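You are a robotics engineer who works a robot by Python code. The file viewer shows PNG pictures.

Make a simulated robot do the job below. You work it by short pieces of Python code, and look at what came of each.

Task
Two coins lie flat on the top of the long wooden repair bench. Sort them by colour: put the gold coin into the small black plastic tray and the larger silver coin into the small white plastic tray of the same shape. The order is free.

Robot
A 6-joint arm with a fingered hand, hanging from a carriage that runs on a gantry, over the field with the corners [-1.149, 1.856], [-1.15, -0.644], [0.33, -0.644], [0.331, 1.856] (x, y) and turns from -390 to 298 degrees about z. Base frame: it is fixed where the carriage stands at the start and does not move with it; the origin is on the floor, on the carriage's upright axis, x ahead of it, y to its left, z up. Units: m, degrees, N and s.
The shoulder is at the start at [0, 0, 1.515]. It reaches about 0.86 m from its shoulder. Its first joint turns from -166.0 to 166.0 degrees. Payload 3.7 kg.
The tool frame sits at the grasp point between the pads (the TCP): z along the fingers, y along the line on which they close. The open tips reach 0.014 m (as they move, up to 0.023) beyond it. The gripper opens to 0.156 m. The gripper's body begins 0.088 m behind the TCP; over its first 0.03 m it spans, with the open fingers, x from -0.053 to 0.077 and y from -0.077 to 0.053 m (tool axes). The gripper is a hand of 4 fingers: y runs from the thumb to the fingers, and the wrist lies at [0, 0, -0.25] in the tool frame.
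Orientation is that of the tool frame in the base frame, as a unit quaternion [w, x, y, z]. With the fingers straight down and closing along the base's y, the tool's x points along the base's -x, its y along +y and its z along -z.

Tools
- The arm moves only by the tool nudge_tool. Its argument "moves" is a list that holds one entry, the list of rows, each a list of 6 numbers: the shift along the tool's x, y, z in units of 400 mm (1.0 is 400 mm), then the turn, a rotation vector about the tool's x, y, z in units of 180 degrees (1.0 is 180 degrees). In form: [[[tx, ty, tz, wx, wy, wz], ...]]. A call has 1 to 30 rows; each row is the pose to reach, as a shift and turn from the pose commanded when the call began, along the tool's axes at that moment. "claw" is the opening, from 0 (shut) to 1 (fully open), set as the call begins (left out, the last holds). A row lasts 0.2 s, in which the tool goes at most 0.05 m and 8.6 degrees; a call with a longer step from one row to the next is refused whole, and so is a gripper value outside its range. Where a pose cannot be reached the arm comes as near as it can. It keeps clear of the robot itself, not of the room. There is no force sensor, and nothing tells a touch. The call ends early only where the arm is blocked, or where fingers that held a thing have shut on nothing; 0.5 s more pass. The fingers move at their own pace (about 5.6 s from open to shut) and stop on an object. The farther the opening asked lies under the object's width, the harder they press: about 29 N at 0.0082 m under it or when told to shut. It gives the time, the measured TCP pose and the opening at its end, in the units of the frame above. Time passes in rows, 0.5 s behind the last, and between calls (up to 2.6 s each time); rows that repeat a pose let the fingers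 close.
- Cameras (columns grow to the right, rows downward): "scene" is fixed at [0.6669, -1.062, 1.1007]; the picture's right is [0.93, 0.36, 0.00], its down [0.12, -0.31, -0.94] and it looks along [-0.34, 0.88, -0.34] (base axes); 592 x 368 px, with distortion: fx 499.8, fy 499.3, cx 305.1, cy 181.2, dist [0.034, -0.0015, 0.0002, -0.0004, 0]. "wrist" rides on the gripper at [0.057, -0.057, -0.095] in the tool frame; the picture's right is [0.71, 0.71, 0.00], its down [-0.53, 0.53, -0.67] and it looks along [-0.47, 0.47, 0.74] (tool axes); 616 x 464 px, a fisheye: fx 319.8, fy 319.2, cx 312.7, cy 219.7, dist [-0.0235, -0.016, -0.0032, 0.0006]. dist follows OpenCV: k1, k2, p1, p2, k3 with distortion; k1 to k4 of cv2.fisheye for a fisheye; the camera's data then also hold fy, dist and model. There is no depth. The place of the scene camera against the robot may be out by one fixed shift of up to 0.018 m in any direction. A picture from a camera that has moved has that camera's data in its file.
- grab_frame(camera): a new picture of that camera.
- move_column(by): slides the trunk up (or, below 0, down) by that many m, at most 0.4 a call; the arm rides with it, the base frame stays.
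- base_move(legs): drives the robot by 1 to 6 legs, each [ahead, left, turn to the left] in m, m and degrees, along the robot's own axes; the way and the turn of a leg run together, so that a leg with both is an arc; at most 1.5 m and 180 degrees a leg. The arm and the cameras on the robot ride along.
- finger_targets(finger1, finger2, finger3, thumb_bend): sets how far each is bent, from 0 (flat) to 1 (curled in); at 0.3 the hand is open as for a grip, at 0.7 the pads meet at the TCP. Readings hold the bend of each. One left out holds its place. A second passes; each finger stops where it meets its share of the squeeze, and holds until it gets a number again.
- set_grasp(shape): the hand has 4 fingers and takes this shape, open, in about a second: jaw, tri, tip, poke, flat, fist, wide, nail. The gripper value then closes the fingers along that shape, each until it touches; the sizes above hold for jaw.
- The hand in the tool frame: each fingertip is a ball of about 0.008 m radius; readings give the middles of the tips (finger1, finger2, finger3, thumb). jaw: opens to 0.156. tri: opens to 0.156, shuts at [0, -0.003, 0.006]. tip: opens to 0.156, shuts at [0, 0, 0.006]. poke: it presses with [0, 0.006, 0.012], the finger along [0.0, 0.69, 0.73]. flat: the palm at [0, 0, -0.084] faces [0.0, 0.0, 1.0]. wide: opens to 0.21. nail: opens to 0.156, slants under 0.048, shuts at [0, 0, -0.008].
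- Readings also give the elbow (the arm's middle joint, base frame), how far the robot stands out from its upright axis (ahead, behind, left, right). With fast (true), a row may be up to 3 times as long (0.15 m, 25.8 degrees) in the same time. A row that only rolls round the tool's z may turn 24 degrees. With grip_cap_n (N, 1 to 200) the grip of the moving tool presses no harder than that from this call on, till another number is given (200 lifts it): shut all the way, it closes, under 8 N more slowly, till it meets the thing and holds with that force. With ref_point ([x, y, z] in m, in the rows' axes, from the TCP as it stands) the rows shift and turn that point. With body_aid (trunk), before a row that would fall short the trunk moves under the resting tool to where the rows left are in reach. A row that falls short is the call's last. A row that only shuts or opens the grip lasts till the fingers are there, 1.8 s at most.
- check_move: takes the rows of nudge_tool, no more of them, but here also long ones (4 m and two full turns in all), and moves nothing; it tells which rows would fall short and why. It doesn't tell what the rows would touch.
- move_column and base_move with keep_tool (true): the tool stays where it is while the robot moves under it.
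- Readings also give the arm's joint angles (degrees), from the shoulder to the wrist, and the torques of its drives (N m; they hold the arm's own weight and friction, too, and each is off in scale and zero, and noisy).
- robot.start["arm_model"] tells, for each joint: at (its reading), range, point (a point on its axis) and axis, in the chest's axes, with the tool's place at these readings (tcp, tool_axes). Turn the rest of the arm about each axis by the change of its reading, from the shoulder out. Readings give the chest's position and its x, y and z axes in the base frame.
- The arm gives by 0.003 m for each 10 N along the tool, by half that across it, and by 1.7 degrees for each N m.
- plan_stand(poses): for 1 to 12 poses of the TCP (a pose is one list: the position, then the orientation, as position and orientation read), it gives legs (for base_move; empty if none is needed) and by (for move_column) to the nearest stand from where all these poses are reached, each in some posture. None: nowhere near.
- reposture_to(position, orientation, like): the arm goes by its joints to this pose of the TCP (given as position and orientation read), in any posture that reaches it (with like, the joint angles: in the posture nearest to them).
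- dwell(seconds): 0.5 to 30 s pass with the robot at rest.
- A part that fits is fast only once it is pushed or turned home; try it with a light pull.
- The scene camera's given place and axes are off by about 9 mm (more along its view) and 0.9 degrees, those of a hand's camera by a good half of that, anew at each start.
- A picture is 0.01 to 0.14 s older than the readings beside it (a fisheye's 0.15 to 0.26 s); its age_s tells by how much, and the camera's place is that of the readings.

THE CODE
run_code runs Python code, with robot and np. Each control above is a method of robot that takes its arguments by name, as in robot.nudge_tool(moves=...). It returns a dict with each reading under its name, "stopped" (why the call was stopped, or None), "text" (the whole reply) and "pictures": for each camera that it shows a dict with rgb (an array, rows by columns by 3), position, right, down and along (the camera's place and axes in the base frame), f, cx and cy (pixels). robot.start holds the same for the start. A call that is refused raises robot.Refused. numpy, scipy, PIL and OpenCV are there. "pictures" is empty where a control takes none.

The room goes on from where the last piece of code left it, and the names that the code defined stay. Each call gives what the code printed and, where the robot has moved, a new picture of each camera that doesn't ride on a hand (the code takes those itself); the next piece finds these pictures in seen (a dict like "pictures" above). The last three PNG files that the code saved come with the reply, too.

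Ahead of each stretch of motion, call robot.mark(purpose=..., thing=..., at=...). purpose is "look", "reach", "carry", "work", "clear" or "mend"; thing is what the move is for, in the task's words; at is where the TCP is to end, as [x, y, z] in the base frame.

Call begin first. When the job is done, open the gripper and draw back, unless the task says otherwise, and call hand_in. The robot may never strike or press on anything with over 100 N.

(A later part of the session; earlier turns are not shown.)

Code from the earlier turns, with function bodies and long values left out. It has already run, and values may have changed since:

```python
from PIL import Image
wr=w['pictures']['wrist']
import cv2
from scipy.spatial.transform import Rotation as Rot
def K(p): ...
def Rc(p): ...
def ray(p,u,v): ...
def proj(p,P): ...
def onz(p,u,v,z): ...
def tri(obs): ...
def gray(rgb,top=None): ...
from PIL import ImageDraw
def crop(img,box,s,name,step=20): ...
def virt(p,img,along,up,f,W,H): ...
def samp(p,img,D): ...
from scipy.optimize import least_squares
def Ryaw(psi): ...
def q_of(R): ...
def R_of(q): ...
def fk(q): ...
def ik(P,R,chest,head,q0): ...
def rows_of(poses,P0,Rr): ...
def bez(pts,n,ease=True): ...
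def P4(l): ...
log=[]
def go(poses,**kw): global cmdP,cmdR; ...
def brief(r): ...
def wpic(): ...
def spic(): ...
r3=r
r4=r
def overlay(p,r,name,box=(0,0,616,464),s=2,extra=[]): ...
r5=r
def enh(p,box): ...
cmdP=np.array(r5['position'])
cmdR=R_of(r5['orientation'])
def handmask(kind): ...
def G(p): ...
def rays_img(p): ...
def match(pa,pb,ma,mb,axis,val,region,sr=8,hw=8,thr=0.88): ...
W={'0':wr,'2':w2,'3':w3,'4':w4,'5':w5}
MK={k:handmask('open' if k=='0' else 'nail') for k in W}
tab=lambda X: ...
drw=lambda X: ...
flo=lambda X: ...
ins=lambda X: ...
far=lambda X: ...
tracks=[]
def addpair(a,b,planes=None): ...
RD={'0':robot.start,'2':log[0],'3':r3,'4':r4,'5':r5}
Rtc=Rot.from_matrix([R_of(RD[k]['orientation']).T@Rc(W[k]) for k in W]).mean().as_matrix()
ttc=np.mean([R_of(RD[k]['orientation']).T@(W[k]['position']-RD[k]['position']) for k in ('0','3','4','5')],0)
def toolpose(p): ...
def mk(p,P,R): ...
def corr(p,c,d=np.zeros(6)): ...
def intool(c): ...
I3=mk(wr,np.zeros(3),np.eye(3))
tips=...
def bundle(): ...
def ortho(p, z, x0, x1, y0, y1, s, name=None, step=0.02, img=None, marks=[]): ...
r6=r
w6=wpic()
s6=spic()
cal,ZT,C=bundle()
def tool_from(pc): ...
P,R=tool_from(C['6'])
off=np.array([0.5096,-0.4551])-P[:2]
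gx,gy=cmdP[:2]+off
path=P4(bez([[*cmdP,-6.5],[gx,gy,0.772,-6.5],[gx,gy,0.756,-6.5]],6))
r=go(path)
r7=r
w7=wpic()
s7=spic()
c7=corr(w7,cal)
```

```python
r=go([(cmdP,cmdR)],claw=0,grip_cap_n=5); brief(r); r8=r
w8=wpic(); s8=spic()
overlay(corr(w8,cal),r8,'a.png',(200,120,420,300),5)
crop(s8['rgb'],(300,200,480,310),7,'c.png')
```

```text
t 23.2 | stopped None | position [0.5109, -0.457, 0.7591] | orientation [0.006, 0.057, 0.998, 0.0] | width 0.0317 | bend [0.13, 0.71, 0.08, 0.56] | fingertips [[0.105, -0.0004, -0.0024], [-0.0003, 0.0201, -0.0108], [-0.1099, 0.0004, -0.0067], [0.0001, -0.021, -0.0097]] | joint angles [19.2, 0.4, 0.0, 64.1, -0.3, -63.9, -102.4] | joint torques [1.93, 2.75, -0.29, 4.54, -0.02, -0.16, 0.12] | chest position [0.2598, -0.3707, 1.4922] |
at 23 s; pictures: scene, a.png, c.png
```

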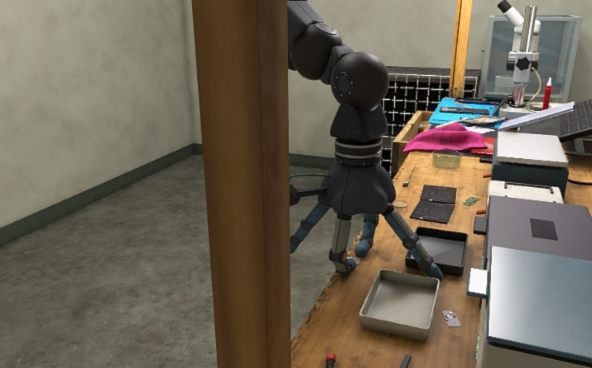

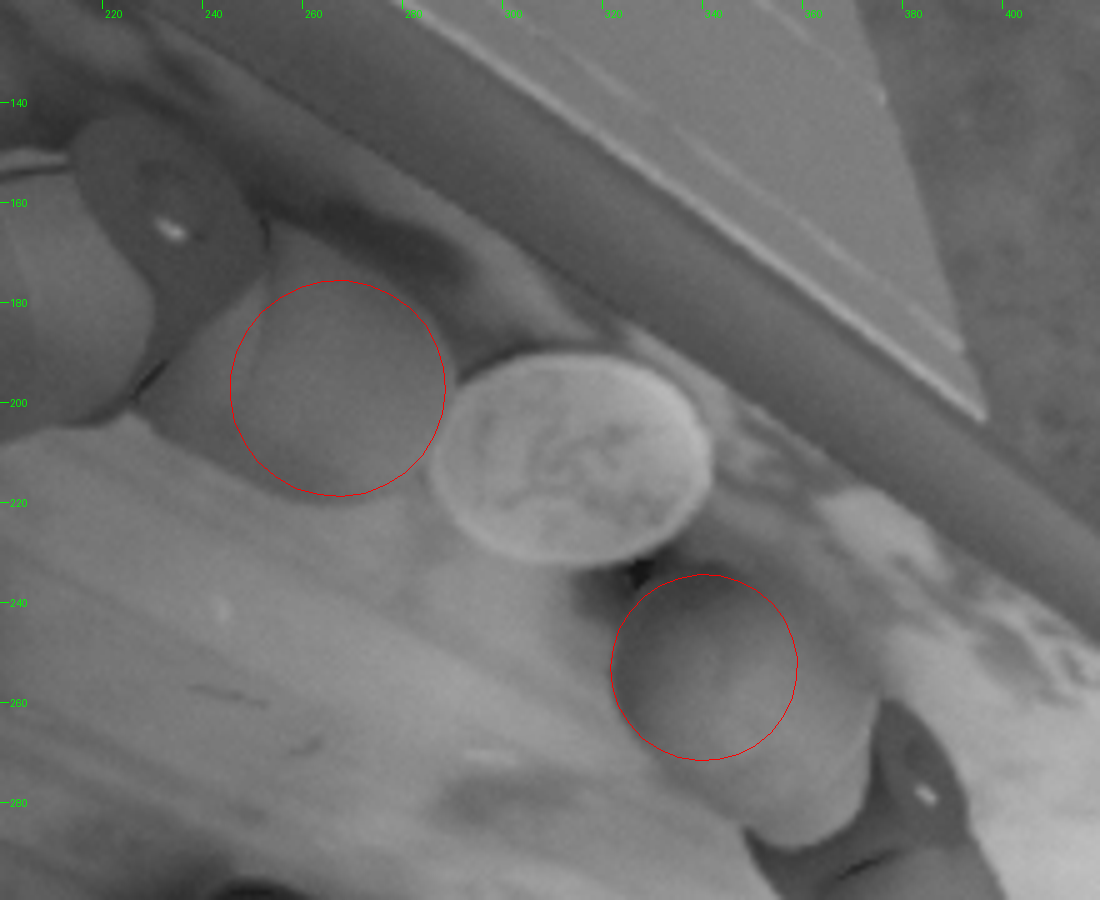

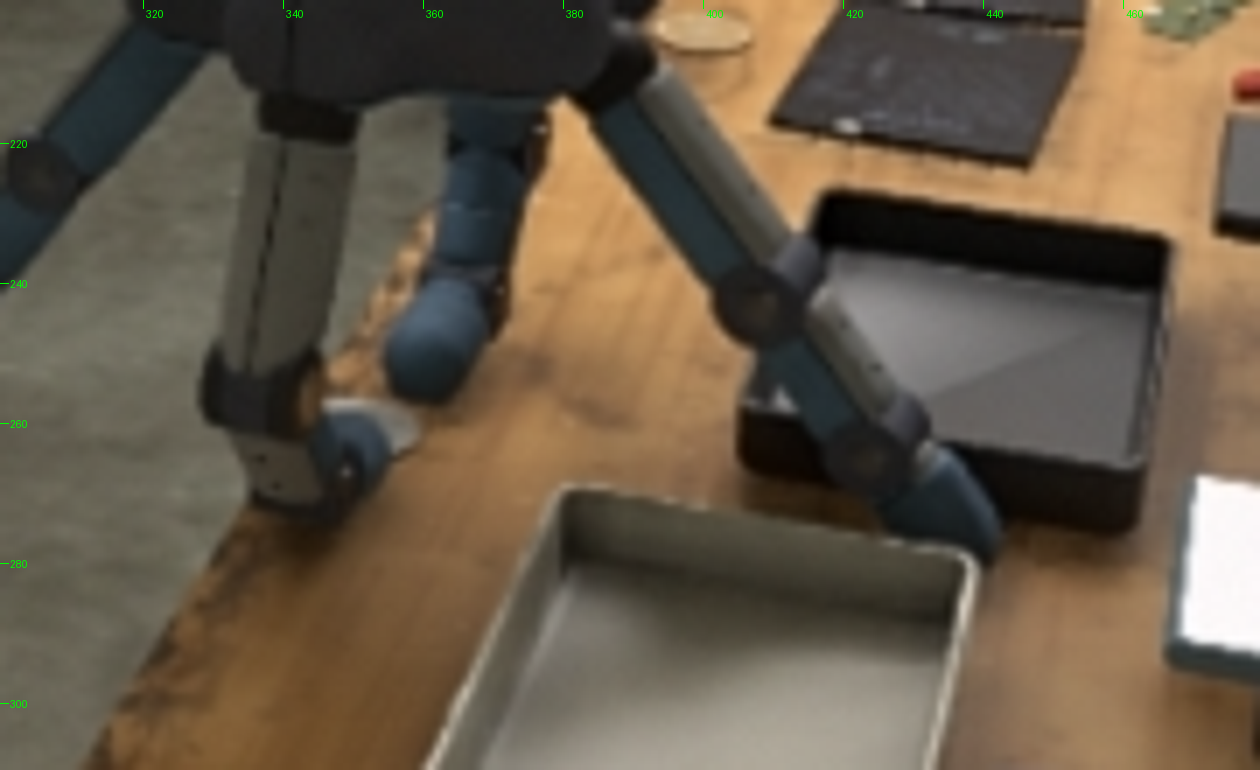

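```python
g=robot.grab_frame(camera='wrist'); print(g['text'])
w9=g['pictures']['wrist']; s9=spic()
crop(gray(w9['rgb']),(200,120,420,300),5,'a.png')
crop(s9['rgb'],(300,200,480,310),7,'c.png')
```

```text
taken
at 24 s; pictures: a.png, c.png
```

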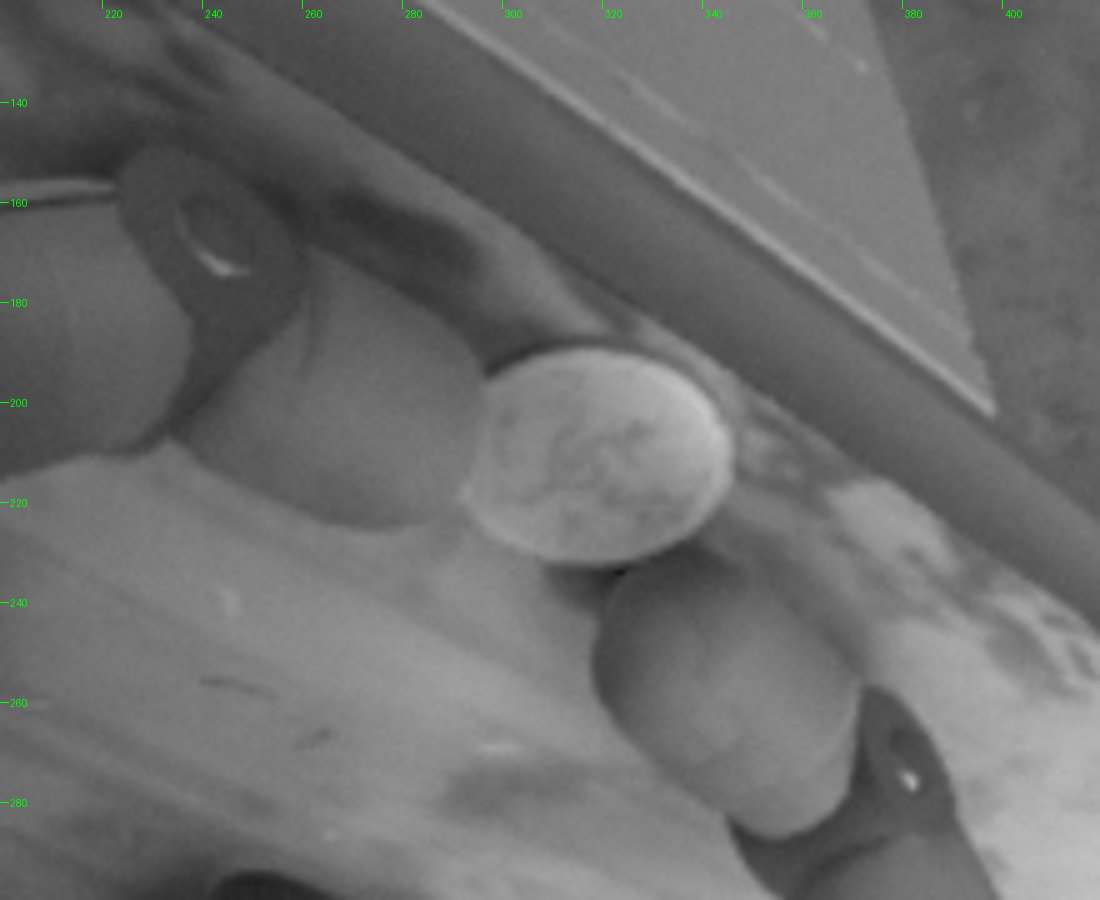

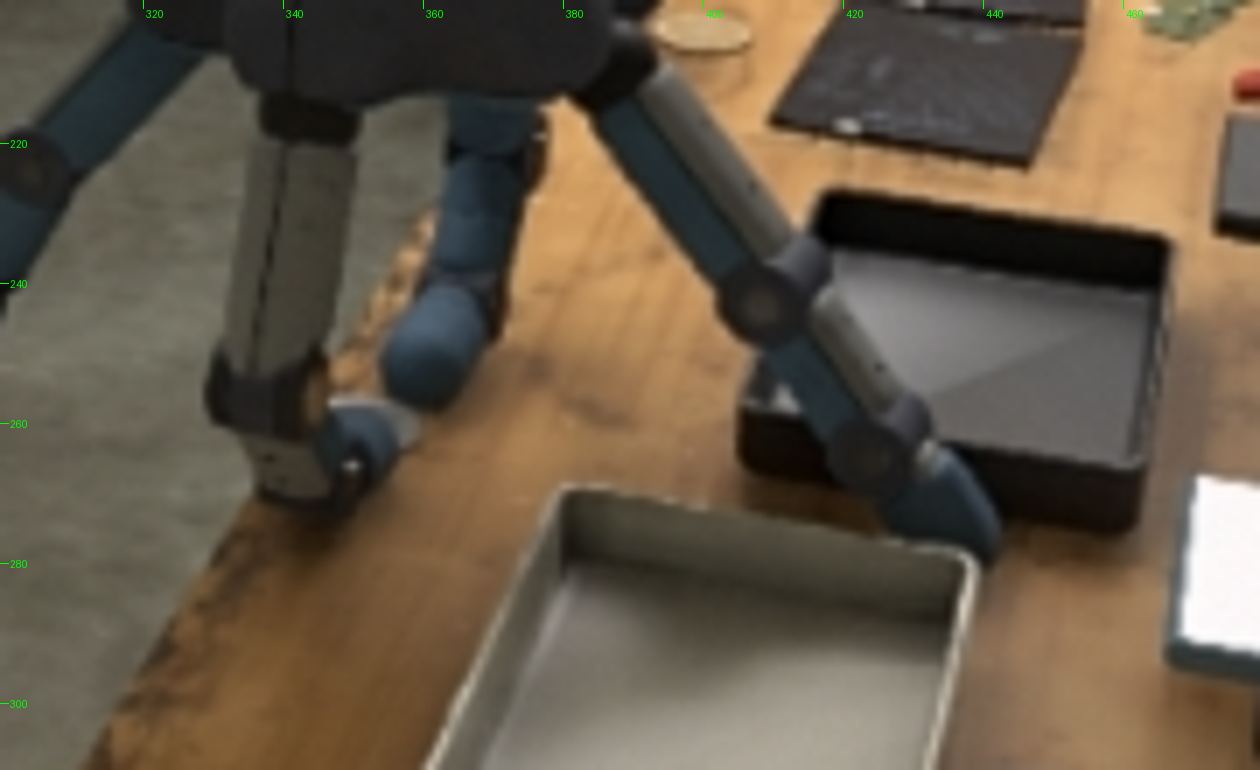

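```python
robot.mark(purpose='carry',thing='silver coin',at=[0.585,-0.54,0.775])
path=P4([[gx,gy,0.756+0.008*i,-6.5] for i in range(1,6)])
r=go(path); brief(r); r10=r
w10=wpic(); s10=spic()
overlay(corr(w10,cal),r10,'a.png',(200,120,420,300),5)
overlay(corr(w10,cal),r10,'b.png')
crop(s10['rgb'],(300,180,480,310),7,'c.png')
```

```text
t 25.4 | stopped None | position [0.51, -0.4543, 0.7963] | orientation [0.001, 0.057, 0.998, 0.0] | width 0.0195 | bend [0.16, 0.71, 0.16, 0.59] | fingertips [[0.102, 0.0, -0.0017], [0.0, 0.0166, -0.0086], [-0.1035, -0.0001, -0.0017], [0.0002, -0.0169, -0.0073]] | joint angles [19.0, -3.0, 0.0, 77.2, -0.5, -74.1, -102.1] | joint torques [1.32, 4.99, -0.17, 6.12, 0.26, 0.13, 0.16] | chest position [0.2597, -0.3705, 1.4922] |
at 25 s; pictures: scene, a.png, b.png, c.png
```

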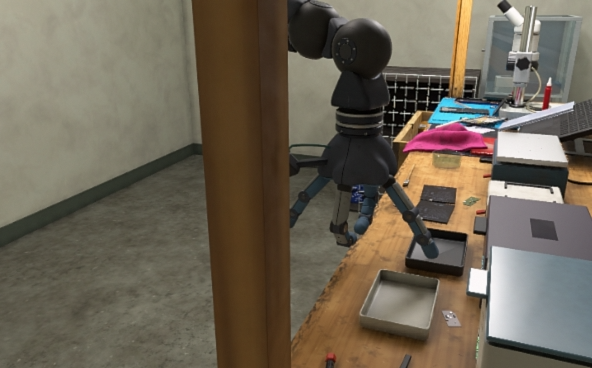

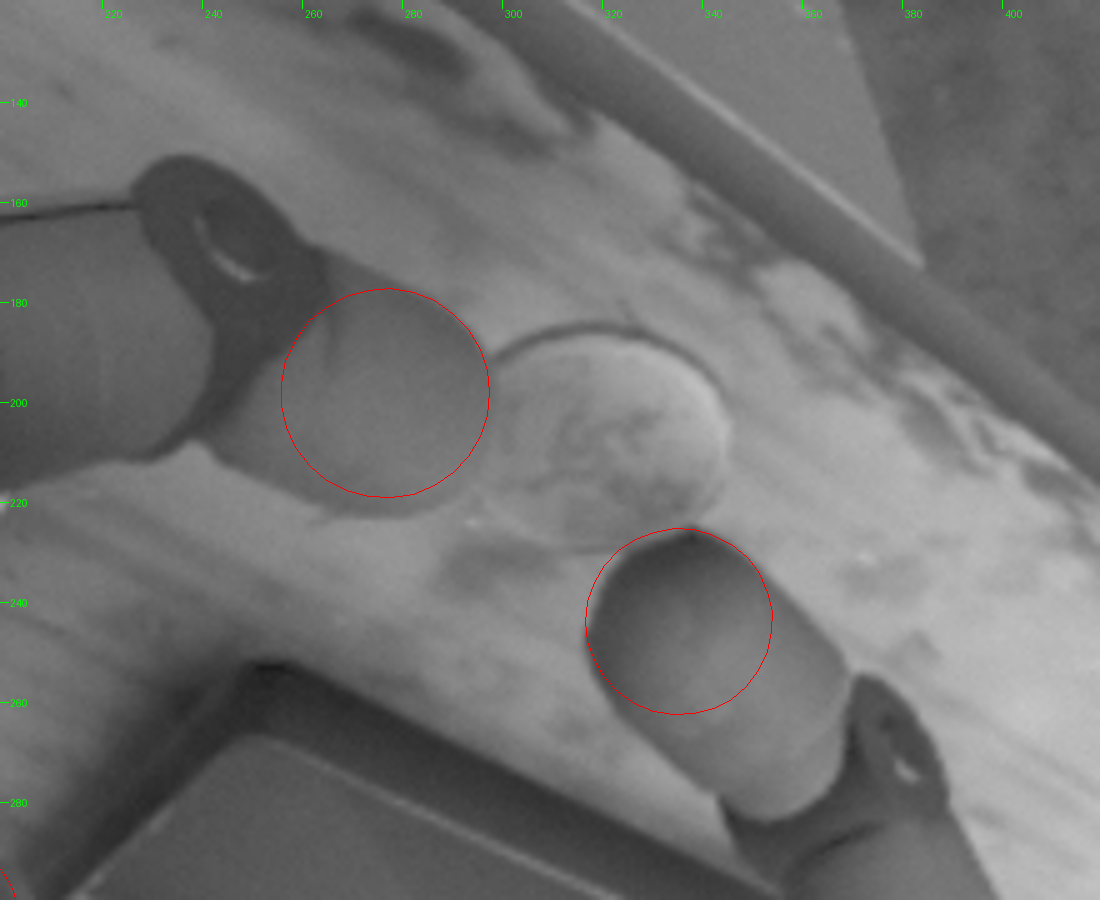

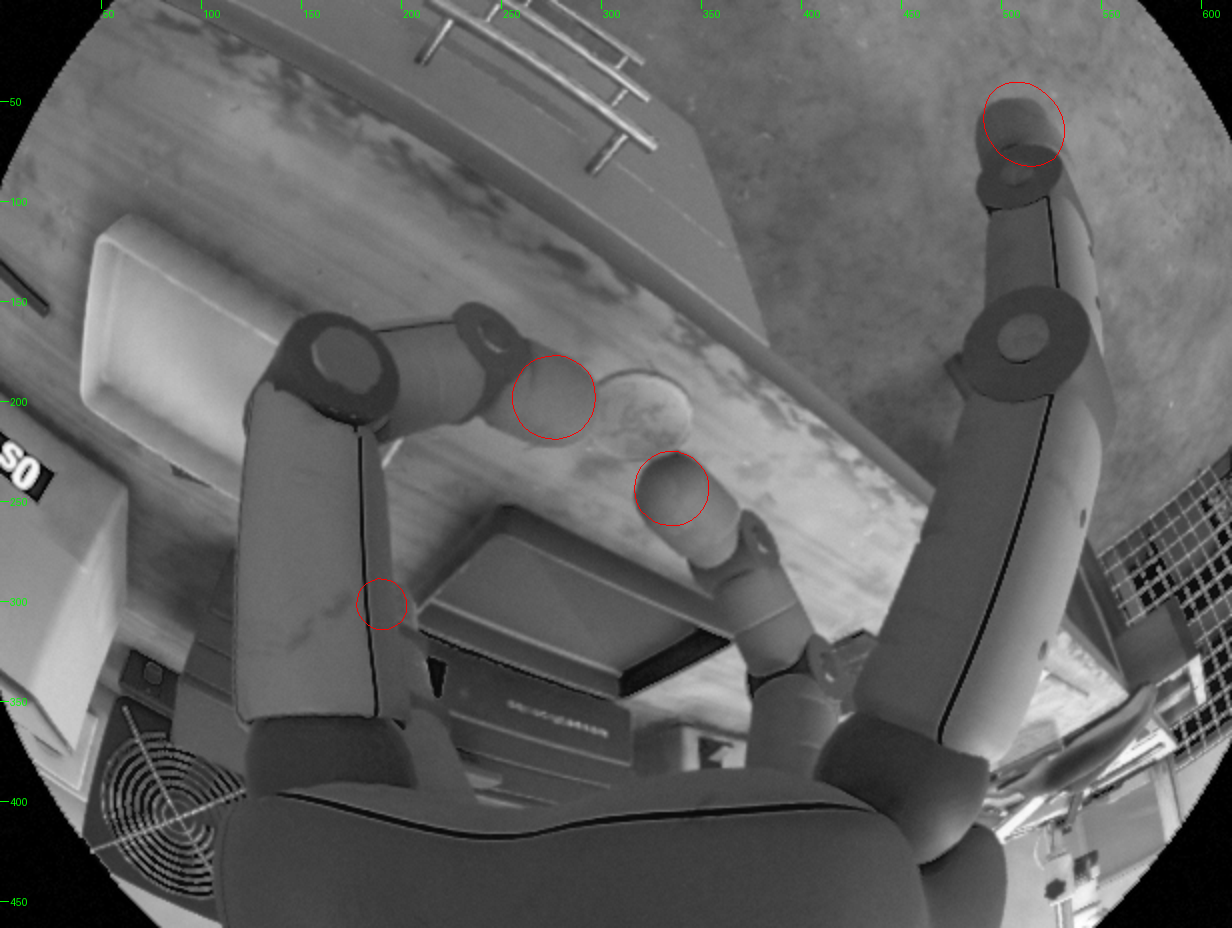

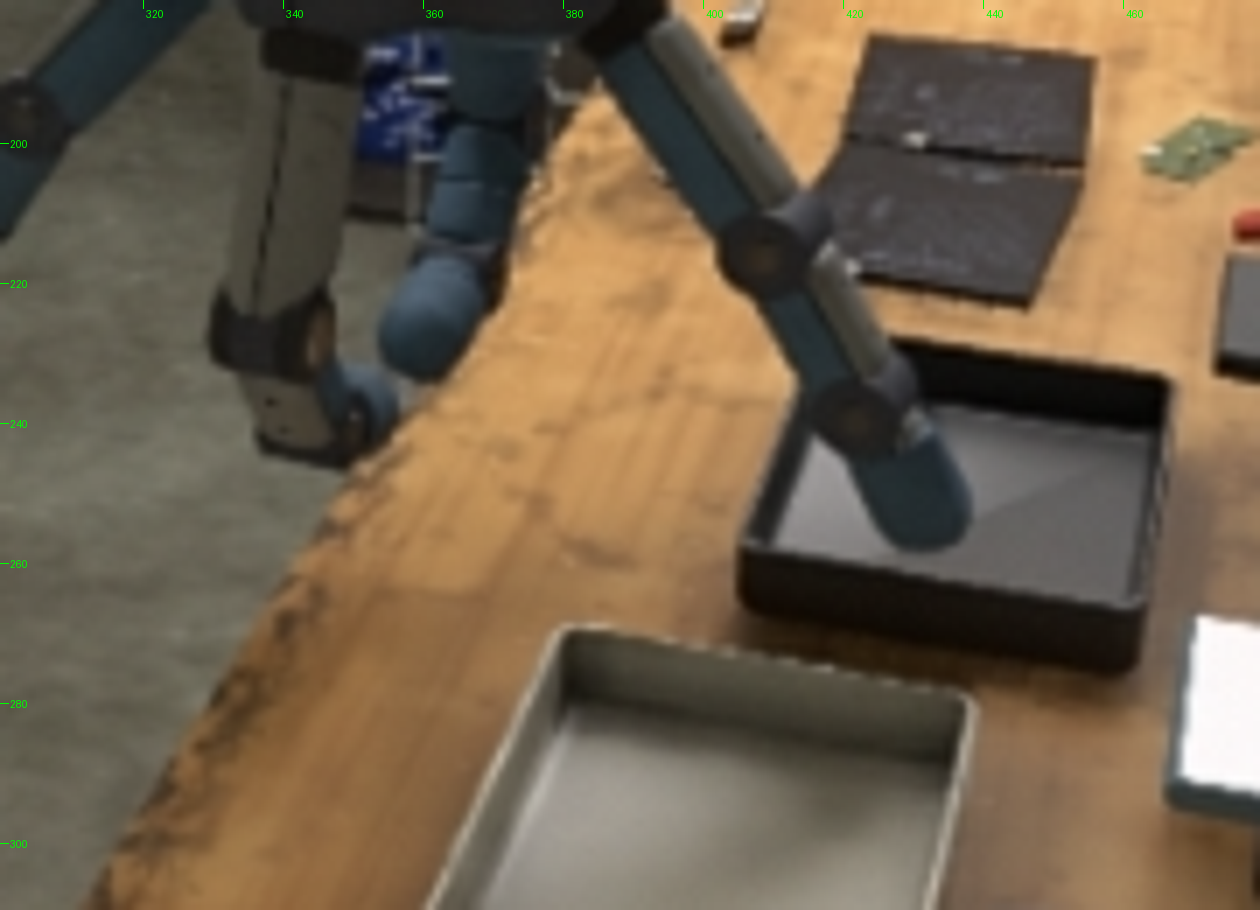

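```python
pt=intool(cal)
def onx(p,u,v,x): d=ray(p,u,v);return p['position']+d*(x-p['position'][0])/d[0]
for n,uv in dict(DIPheld=(245,168),PIPheld=(173,180),DIP36=(225,153),PIP36=(154,173),f2DIPheld=(380,269),f2PIPheld=(412,333),f2DIP36=(391,278),f2PIP36=(422,340)).items(): print(n,onx(pt,*uv,0.009),onx(pt,*uv,0.011))
W['10']=w10; m=MK['3'].copy(); cv2.rectangle(m,(200,140),(380,300),0,-1); MK['10']=m
for a,b in [('3','10'),('6','10'),('5','10')]: addpair(a,b)
cal,ZT,C=bundle()
ortho(C['10'],ZT+0.018,0.45,0.75,-0.7,-0.1,2500,'a.png')
def orthox(p,x,y0,y1,z0,z1,s,name,step=0.02):
    Y,Z=np.meshgrid(np.arange(y1,y0,-1/s),np.arange(z1,z0,-1/s));P=np.stack([np.full_like(Y,x),Y,Z],-1)
    im=Image.fromarray(samp(p,gray(p['rgb']),P-p['position'])).convert('RGB');d=ImageDraw.Draw(im)
    for z in np.arange(np.ceil(z0/step)*step,z1,step):
        d.text((2,(z1-z)*s-5),'%.2f'%z,fill=(0,255,0))
        for y in np.arange(np.ceil(y0/step)*step,y1,step): d.ellipse([(y1-y)*s-1,(z1-z)*s-1,(y1-y)*s+1,(z1-z)*s+1],fill=(0,255,0))
    for y in np.arange(np.ceil(y0/step)*step,y1,step): d.text(((y1-y)*s-12,2),'%.2f'%y,fill=(0,255,0))
    if name: im.save(name)
    return np.array(im)
Image.fromarray(np.vstack([orthox(C[k],0.687,-0.7,-0.1,0.72,0.9,2200,None) for k in ('2','10')])).save('b.png')
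ortho(C['6'],ZT+0.018,0.45,0.75,-0.7,-0.1,2500,'c.png')
```

```text
DIPheld [ 0.009  -0.0377 -0.018 ] [ 0.011  -0.0385 -0.0212]
PIPheld [ 0.009  -0.0558 -0.0423] [ 0.011  -0.056  -0.0445]
DIP36 [ 0.009  -0.0459 -0.018 ] [ 0.011  -0.0464 -0.0212]
PIP36 [ 0.009  -0.0609 -0.0442] [ 0.011  -0.0609 -0.0463]
f2DIPheld [ 0.009   0.0339 -0.0179] [ 0.011   0.0304 -0.0211]
f2PIPheld [ 0.009   0.0526 -0.0431] [ 0.011   0.0483 -0.0453]
f2DIP36 [ 0.009   0.0424 -0.0184] [ 0.011   0.0386 -0.0215]
f2PIP36 [ 0.009   0.0615 -0.0439] [ 0.011   0.057  -0.0461]
3 10 [21, 4, 9, 6, 6]
6 10 [29, 21, 20, 8, 15]
5 10 [19, 2, 20, 10, 9]
cam [ 0.0055 -0.0037 -0.0067] [-0.2247 -0.4303 -0.3228] table 0.7580608858971293 tipadj [-0.0032 -0.002 ] epi 0.08925154575696313
[[-0.3805 -0.149  -0.115   0.5608  0.2017 -0.1827]
 [-0.777   0.3733 -0.1502 -0.4737  0.1102  0.7428]]
[[ 0.0002 -0.0001  0.0003  0.0001 -0.0006 -0.0013]
 [-0.0001  0.0002 -0.      0.0014 -0.0007  0.    ]
 [-0.0002  0.0003  0.0005  0.0005  0.0002 -0.0009]
 [ 0.0011 -0.0011  0.     -0.0005  0.0004  0.0009]
 [ 0.0004  0.001   0.0003 -0.0005 -0.0003  0.0007]
 [-0.0006  0.0005  0.0014 -0.0001  0.0001  0.0003]
 [-0.0009 -0.0008 -0.0026 -0.0006  0.0002  0.0009]]
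at 25 s; pictures: a.png, b.png, c.png
```

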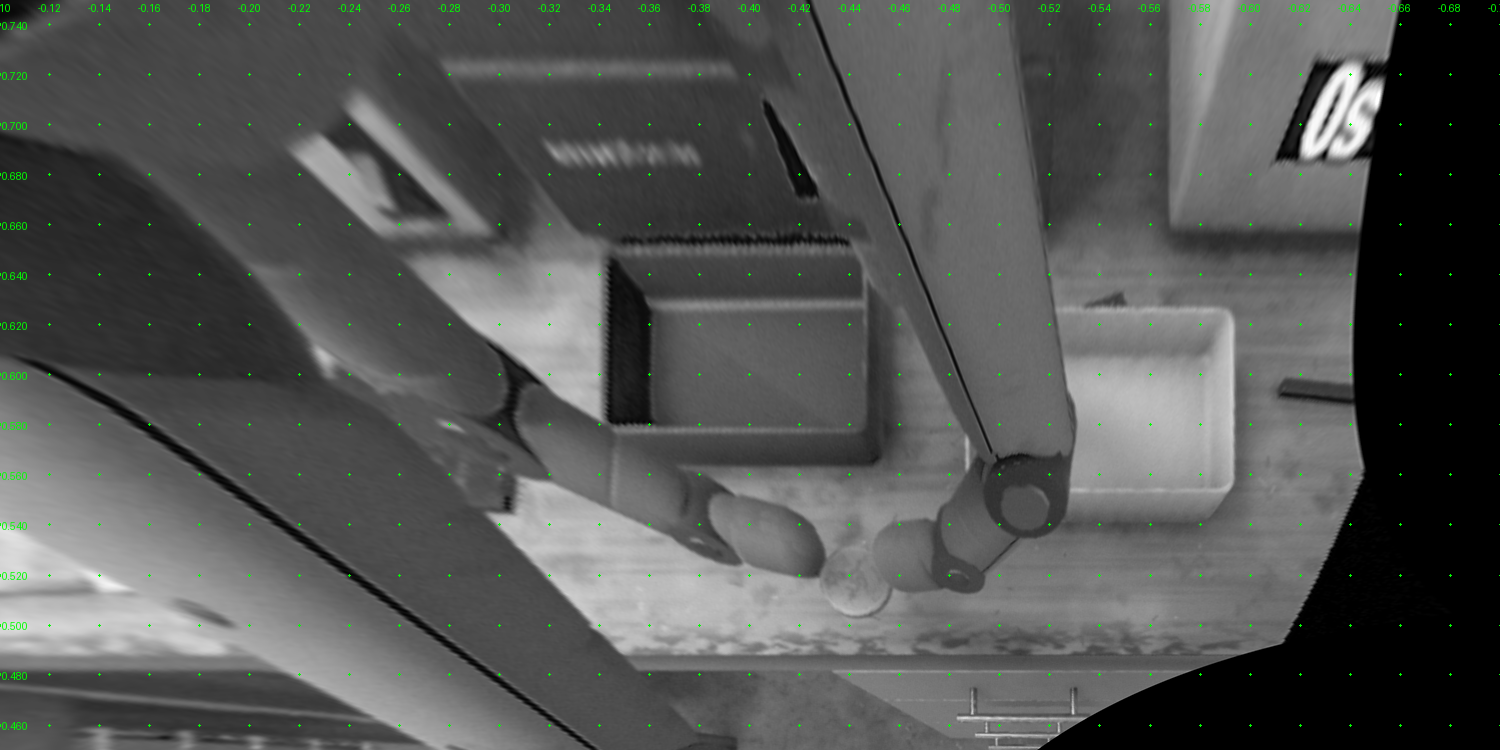

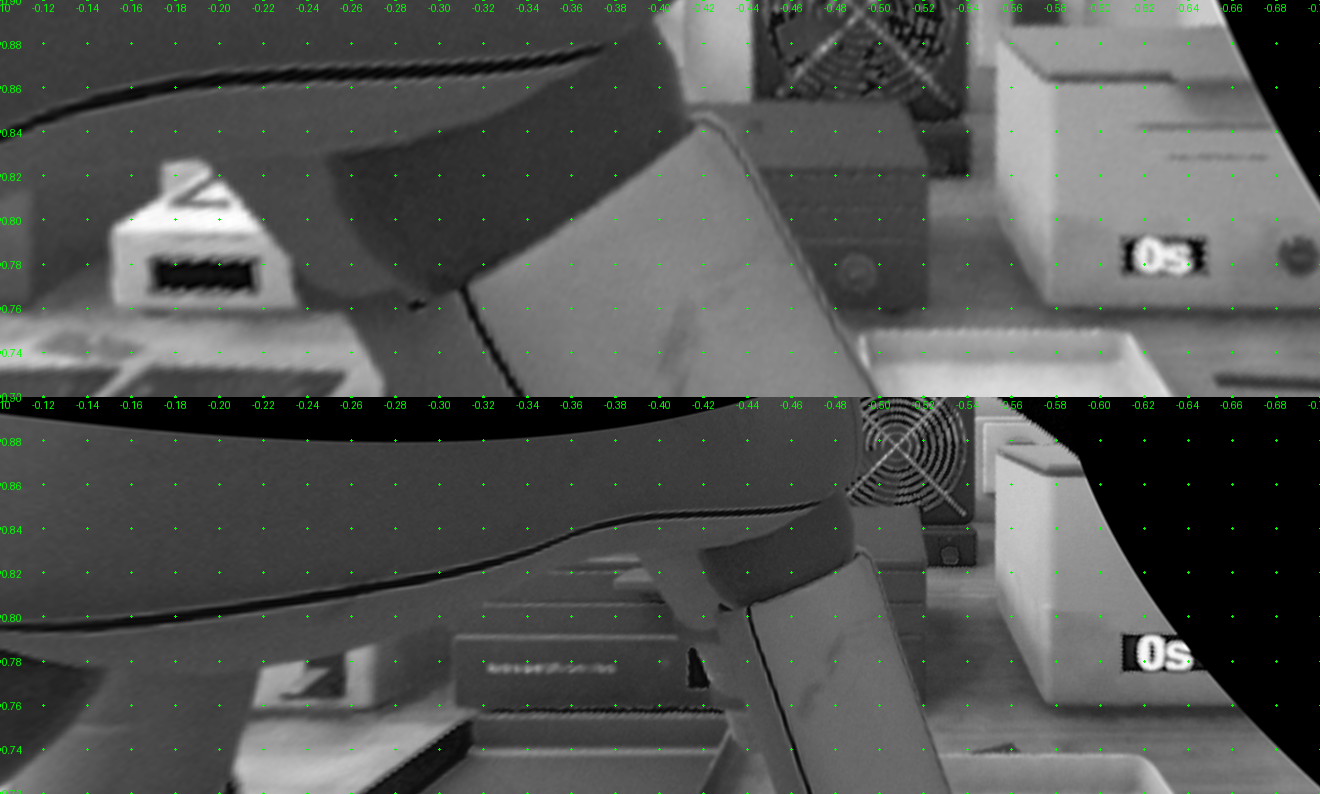

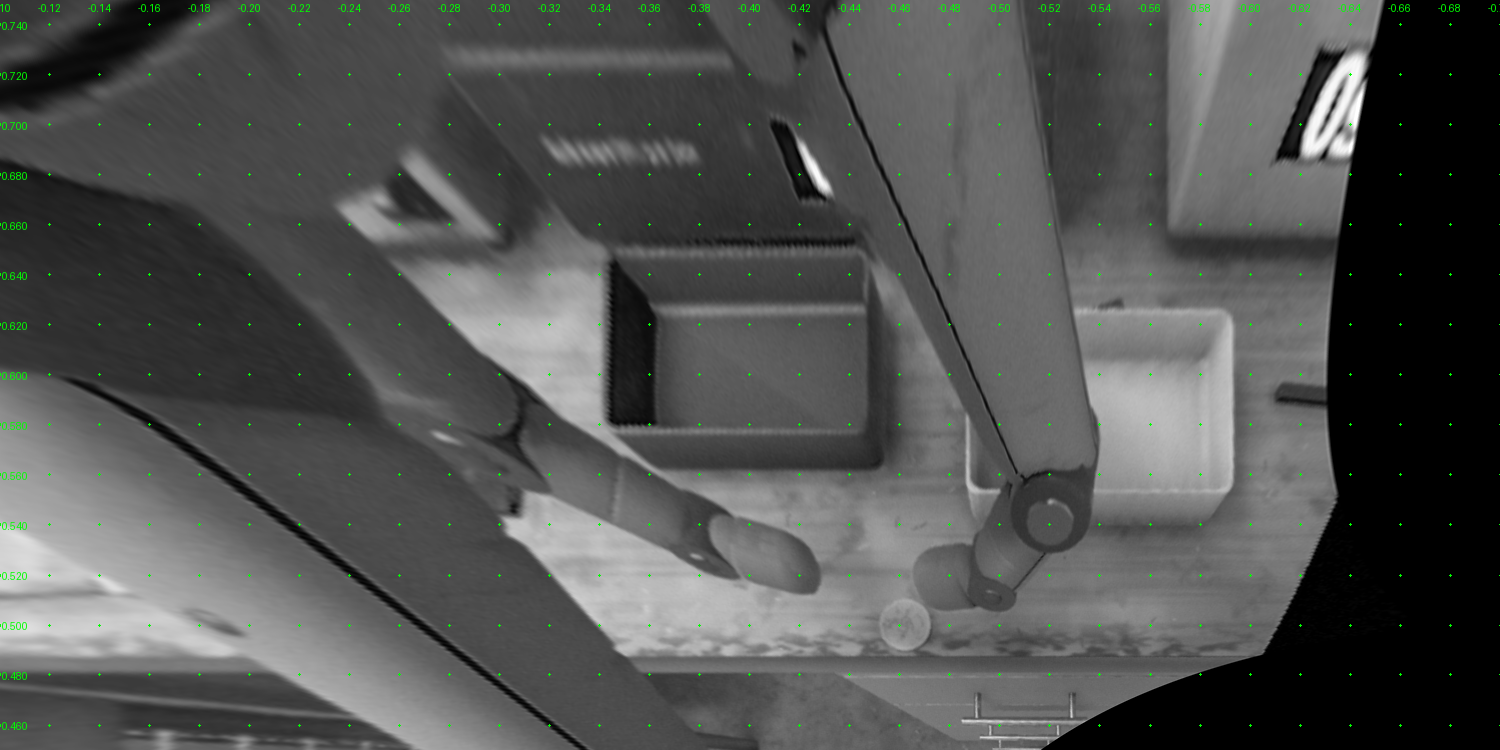

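```python
def P5(l): return [(np.array(p[:3]),Rot.from_euler('y',-p[4],degrees=True).as_matrix()@Ryaw(p[3])) for p in l]
from scipy.interpolate import PchipInterpolator
def spl(pts,ts):
    f=PchipInterpolator(ts,np.array(pts,float)); return list(f(np.arange(1,ts[-1]+1)))
robot.mark(purpose='carry',thing='silver coin',at=[0.579,-0.5405,0.766])
l=spl([[gx,gy,0.796,-6.5,0],[0.514,-0.475,0.799,-6.5,0.3],[0.545,-0.532,0.799,-5.5,2.5],[0.575,-0.5405,0.793,-4.5,4],[0.579,-0.5405,0.779,-4.5,4],[0.579,-0.5405,0.766,-4.5,4]],[0,2,6,9,11,14])
path=P5(l)
for P,R in path: print(P,P+R@[-0.111,0,0.0],P+R@[0.103,0,0.0065])
t=robot.check_move(moves=[rows_of(path,cmdP,cmdR)])['text'];print(t)
if t.startswith('every row'):
    r=go(path); brief(r); r11=r
    w11=wpic(); s11=spic()
    overlay(corr(w11,cal),r11,'b.png')
    crop(s11['rgb'],(320,220,500,350),7,'c.png')
```

```text
[ 0.5109 -0.4641  0.798 ] [ 0.6212 -0.4766  0.7982] [ 0.4086 -0.4524  0.7913]
[ 0.514 -0.475  0.799] [ 0.6243 -0.4876  0.7996] [ 0.4117 -0.4633  0.792 ]
[ 0.5191 -0.4896  0.799 ] [ 0.6294 -0.502   0.8003] [ 0.4169 -0.4781  0.7913]
[ 0.5268 -0.5071  0.799 ] [ 0.6372 -0.5189  0.8014] [ 0.4246 -0.496   0.7903]
[ 0.5359 -0.5227  0.799 ] [ 0.6462 -0.534   0.8027] [ 0.4337 -0.5123  0.7891]
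[ 0.545 -0.532  0.799] [ 0.6554 -0.5426  0.8038] [ 0.4429 -0.5221  0.788 ]
[ 0.556  -0.5362  0.7982] [ 0.6664 -0.5461  0.8042] [ 0.4539 -0.5271  0.7861]
[ 0.5678 -0.5393  0.796 ] [ 0.6781 -0.5484  0.8032] [ 0.4657 -0.5309  0.7828]
[ 0.575  -0.5405  0.793 ] [ 0.6854 -0.5492  0.8007] [ 0.473  -0.5324  0.7794]
[ 0.5778 -0.5405  0.7866] [ 0.6882 -0.5492  0.7943] [ 0.4758 -0.5324  0.7729]
[ 0.579  -0.5405  0.779 ] [ 0.6894 -0.5492  0.7867] [ 0.477  -0.5324  0.7654]
[ 0.579  -0.5405  0.7738] [ 0.6894 -0.5492  0.7815] [ 0.477  -0.5324  0.7602]
[ 0.579  -0.5405  0.7694] [ 0.6894 -0.5492  0.7771] [ 0.477  -0.5324  0.7557]
[ 0.579  -0.5405  0.766 ] [ 0.6894 -0.5492  0.7737] [ 0.477  -0.5324  0.7524]
every row is in reach
fingertips at the last pose, as now bent (base frame): [[0.477, -0.534, 0.761], [0.58, -0.525, 0.775], [0.681, -0.55, 0.775], [0.577, -0.558, 0.774]]
t 28.7 | stopped None | position [0.579, -0.5419, 0.7659] | orientation [0.035, 0.039, 0.999, 0.001] | width 0.0188 | bend [0.16, 0.71, 0.16, 0.59] | fingertips [[0.102, 0.0, -0.0017], [0.0002, 0.0177, -0.0079], [-0.1022, 0.0, -0.0021], [0.0002, -0.0169, -0.0073]] | joint angles [30.5, 17.6, 0.0, 41.9, -3.7, -56.0, -112.9] | joint torques [1.35, 9.58, -0.4, 5.53, 0.24, 0.23, 0.11] | chest position [0.2597, -0.3705, 1.4922] |
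at 29 s; pictures: scene, b.png, c.png
```

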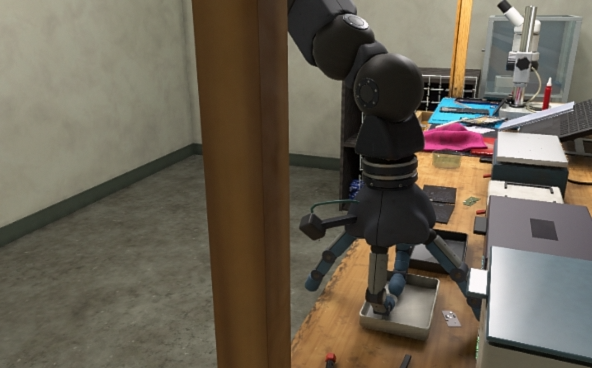

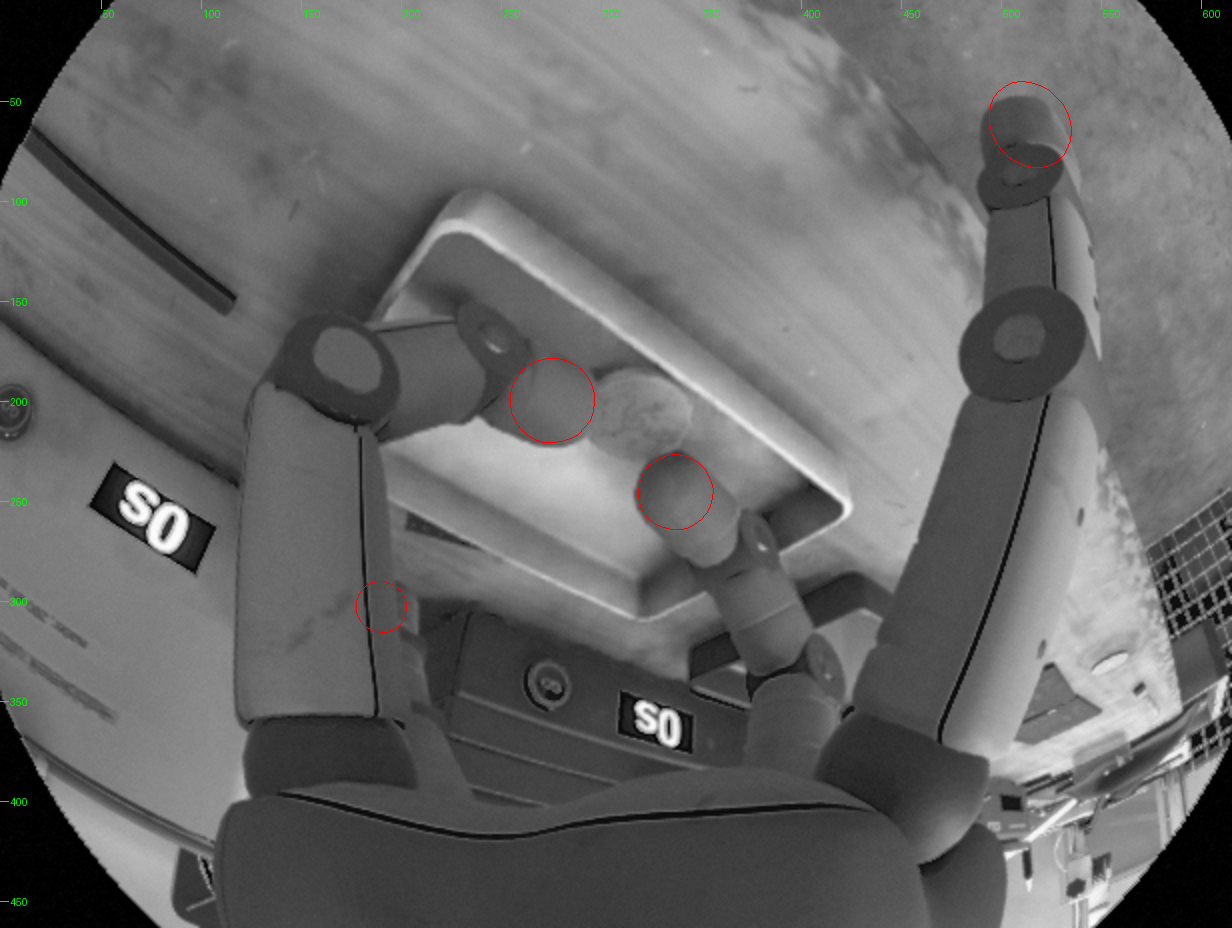

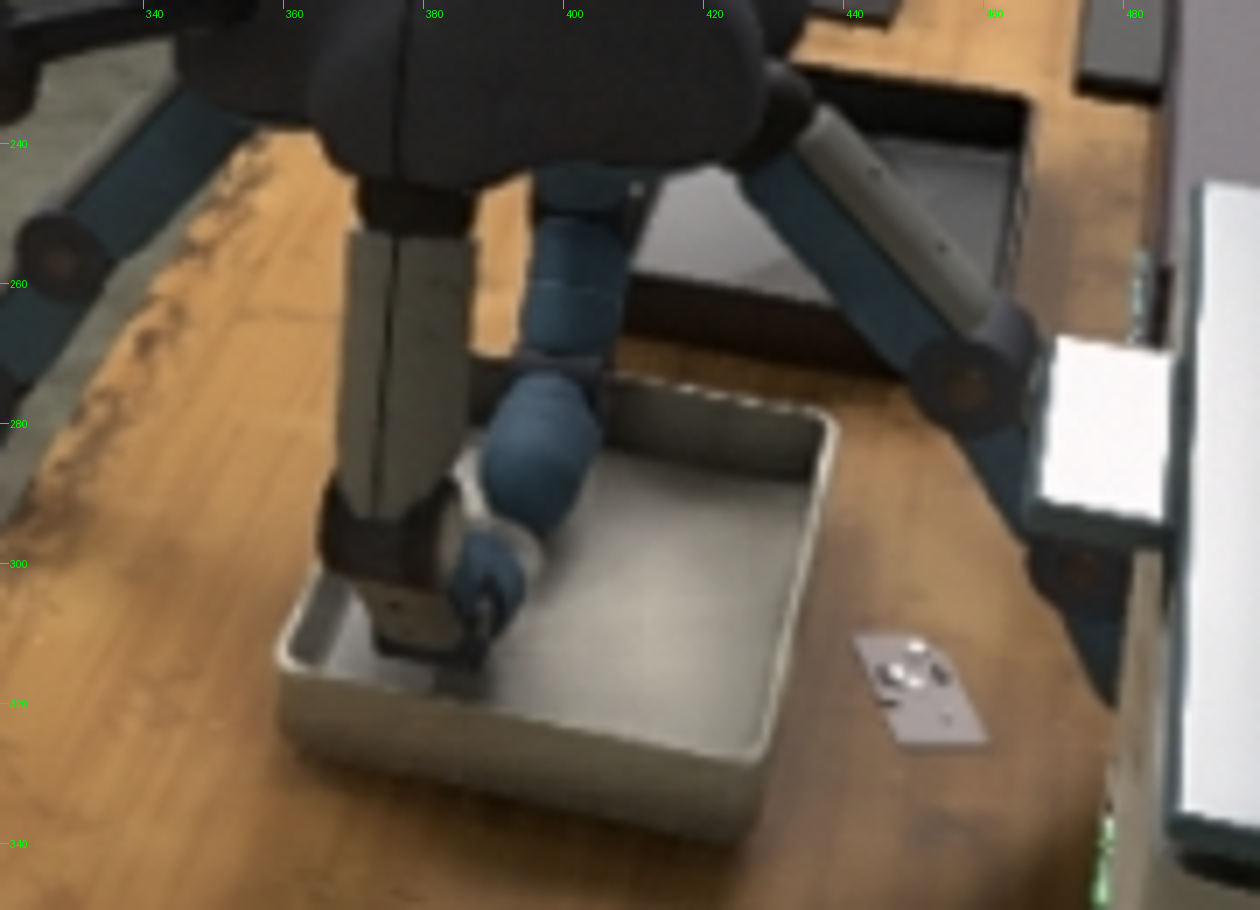

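```python
robot.mark(purpose='clear',thing='silver coin',at=[0.579,-0.5405,0.766])
r=go([(cmdP,cmdR)],claw=0.215); brief(r); r12=r
w12=wpic(); s12=spic()
overlay(corr(w12,cal),r12,'b.png')
crop(s12['rgb'],(320,220,500,350),7,'c.png')
Image.fromarray(np.hstack([ortho(C[k],ZT+0.002,0.50,0.57,-0.255,-0.195,7000,step=0.01) for k in '345'])).save('a.png')
```

```text
t 30.2 | stopped None | position [0.5789, -0.5417, 0.7649] | orientation [0.035, 0.039, 0.999, 0.001] | width 0.0318 | bend [0.06, 0.67, 0.01, 0.55] | fingertips [[0.1105, 0.0004, -0.0089], [-0.0002, 0.0231, -0.0085], [-0.1141, -0.0004, -0.0104], [0.0002, -0.0242, -0.0082]] | joint angles [30.5, 17.5, 0.0, 42.2, -3.6, -56.2, -112.9] | joint torques [1.38, 8.5, -0.41, 5.53, 0.21, 0.15, 0.13] | chest position [0.2597, -0.3705, 1.4922] |
at 30 s; pictures: scene, b.png, c.png, a.png
```

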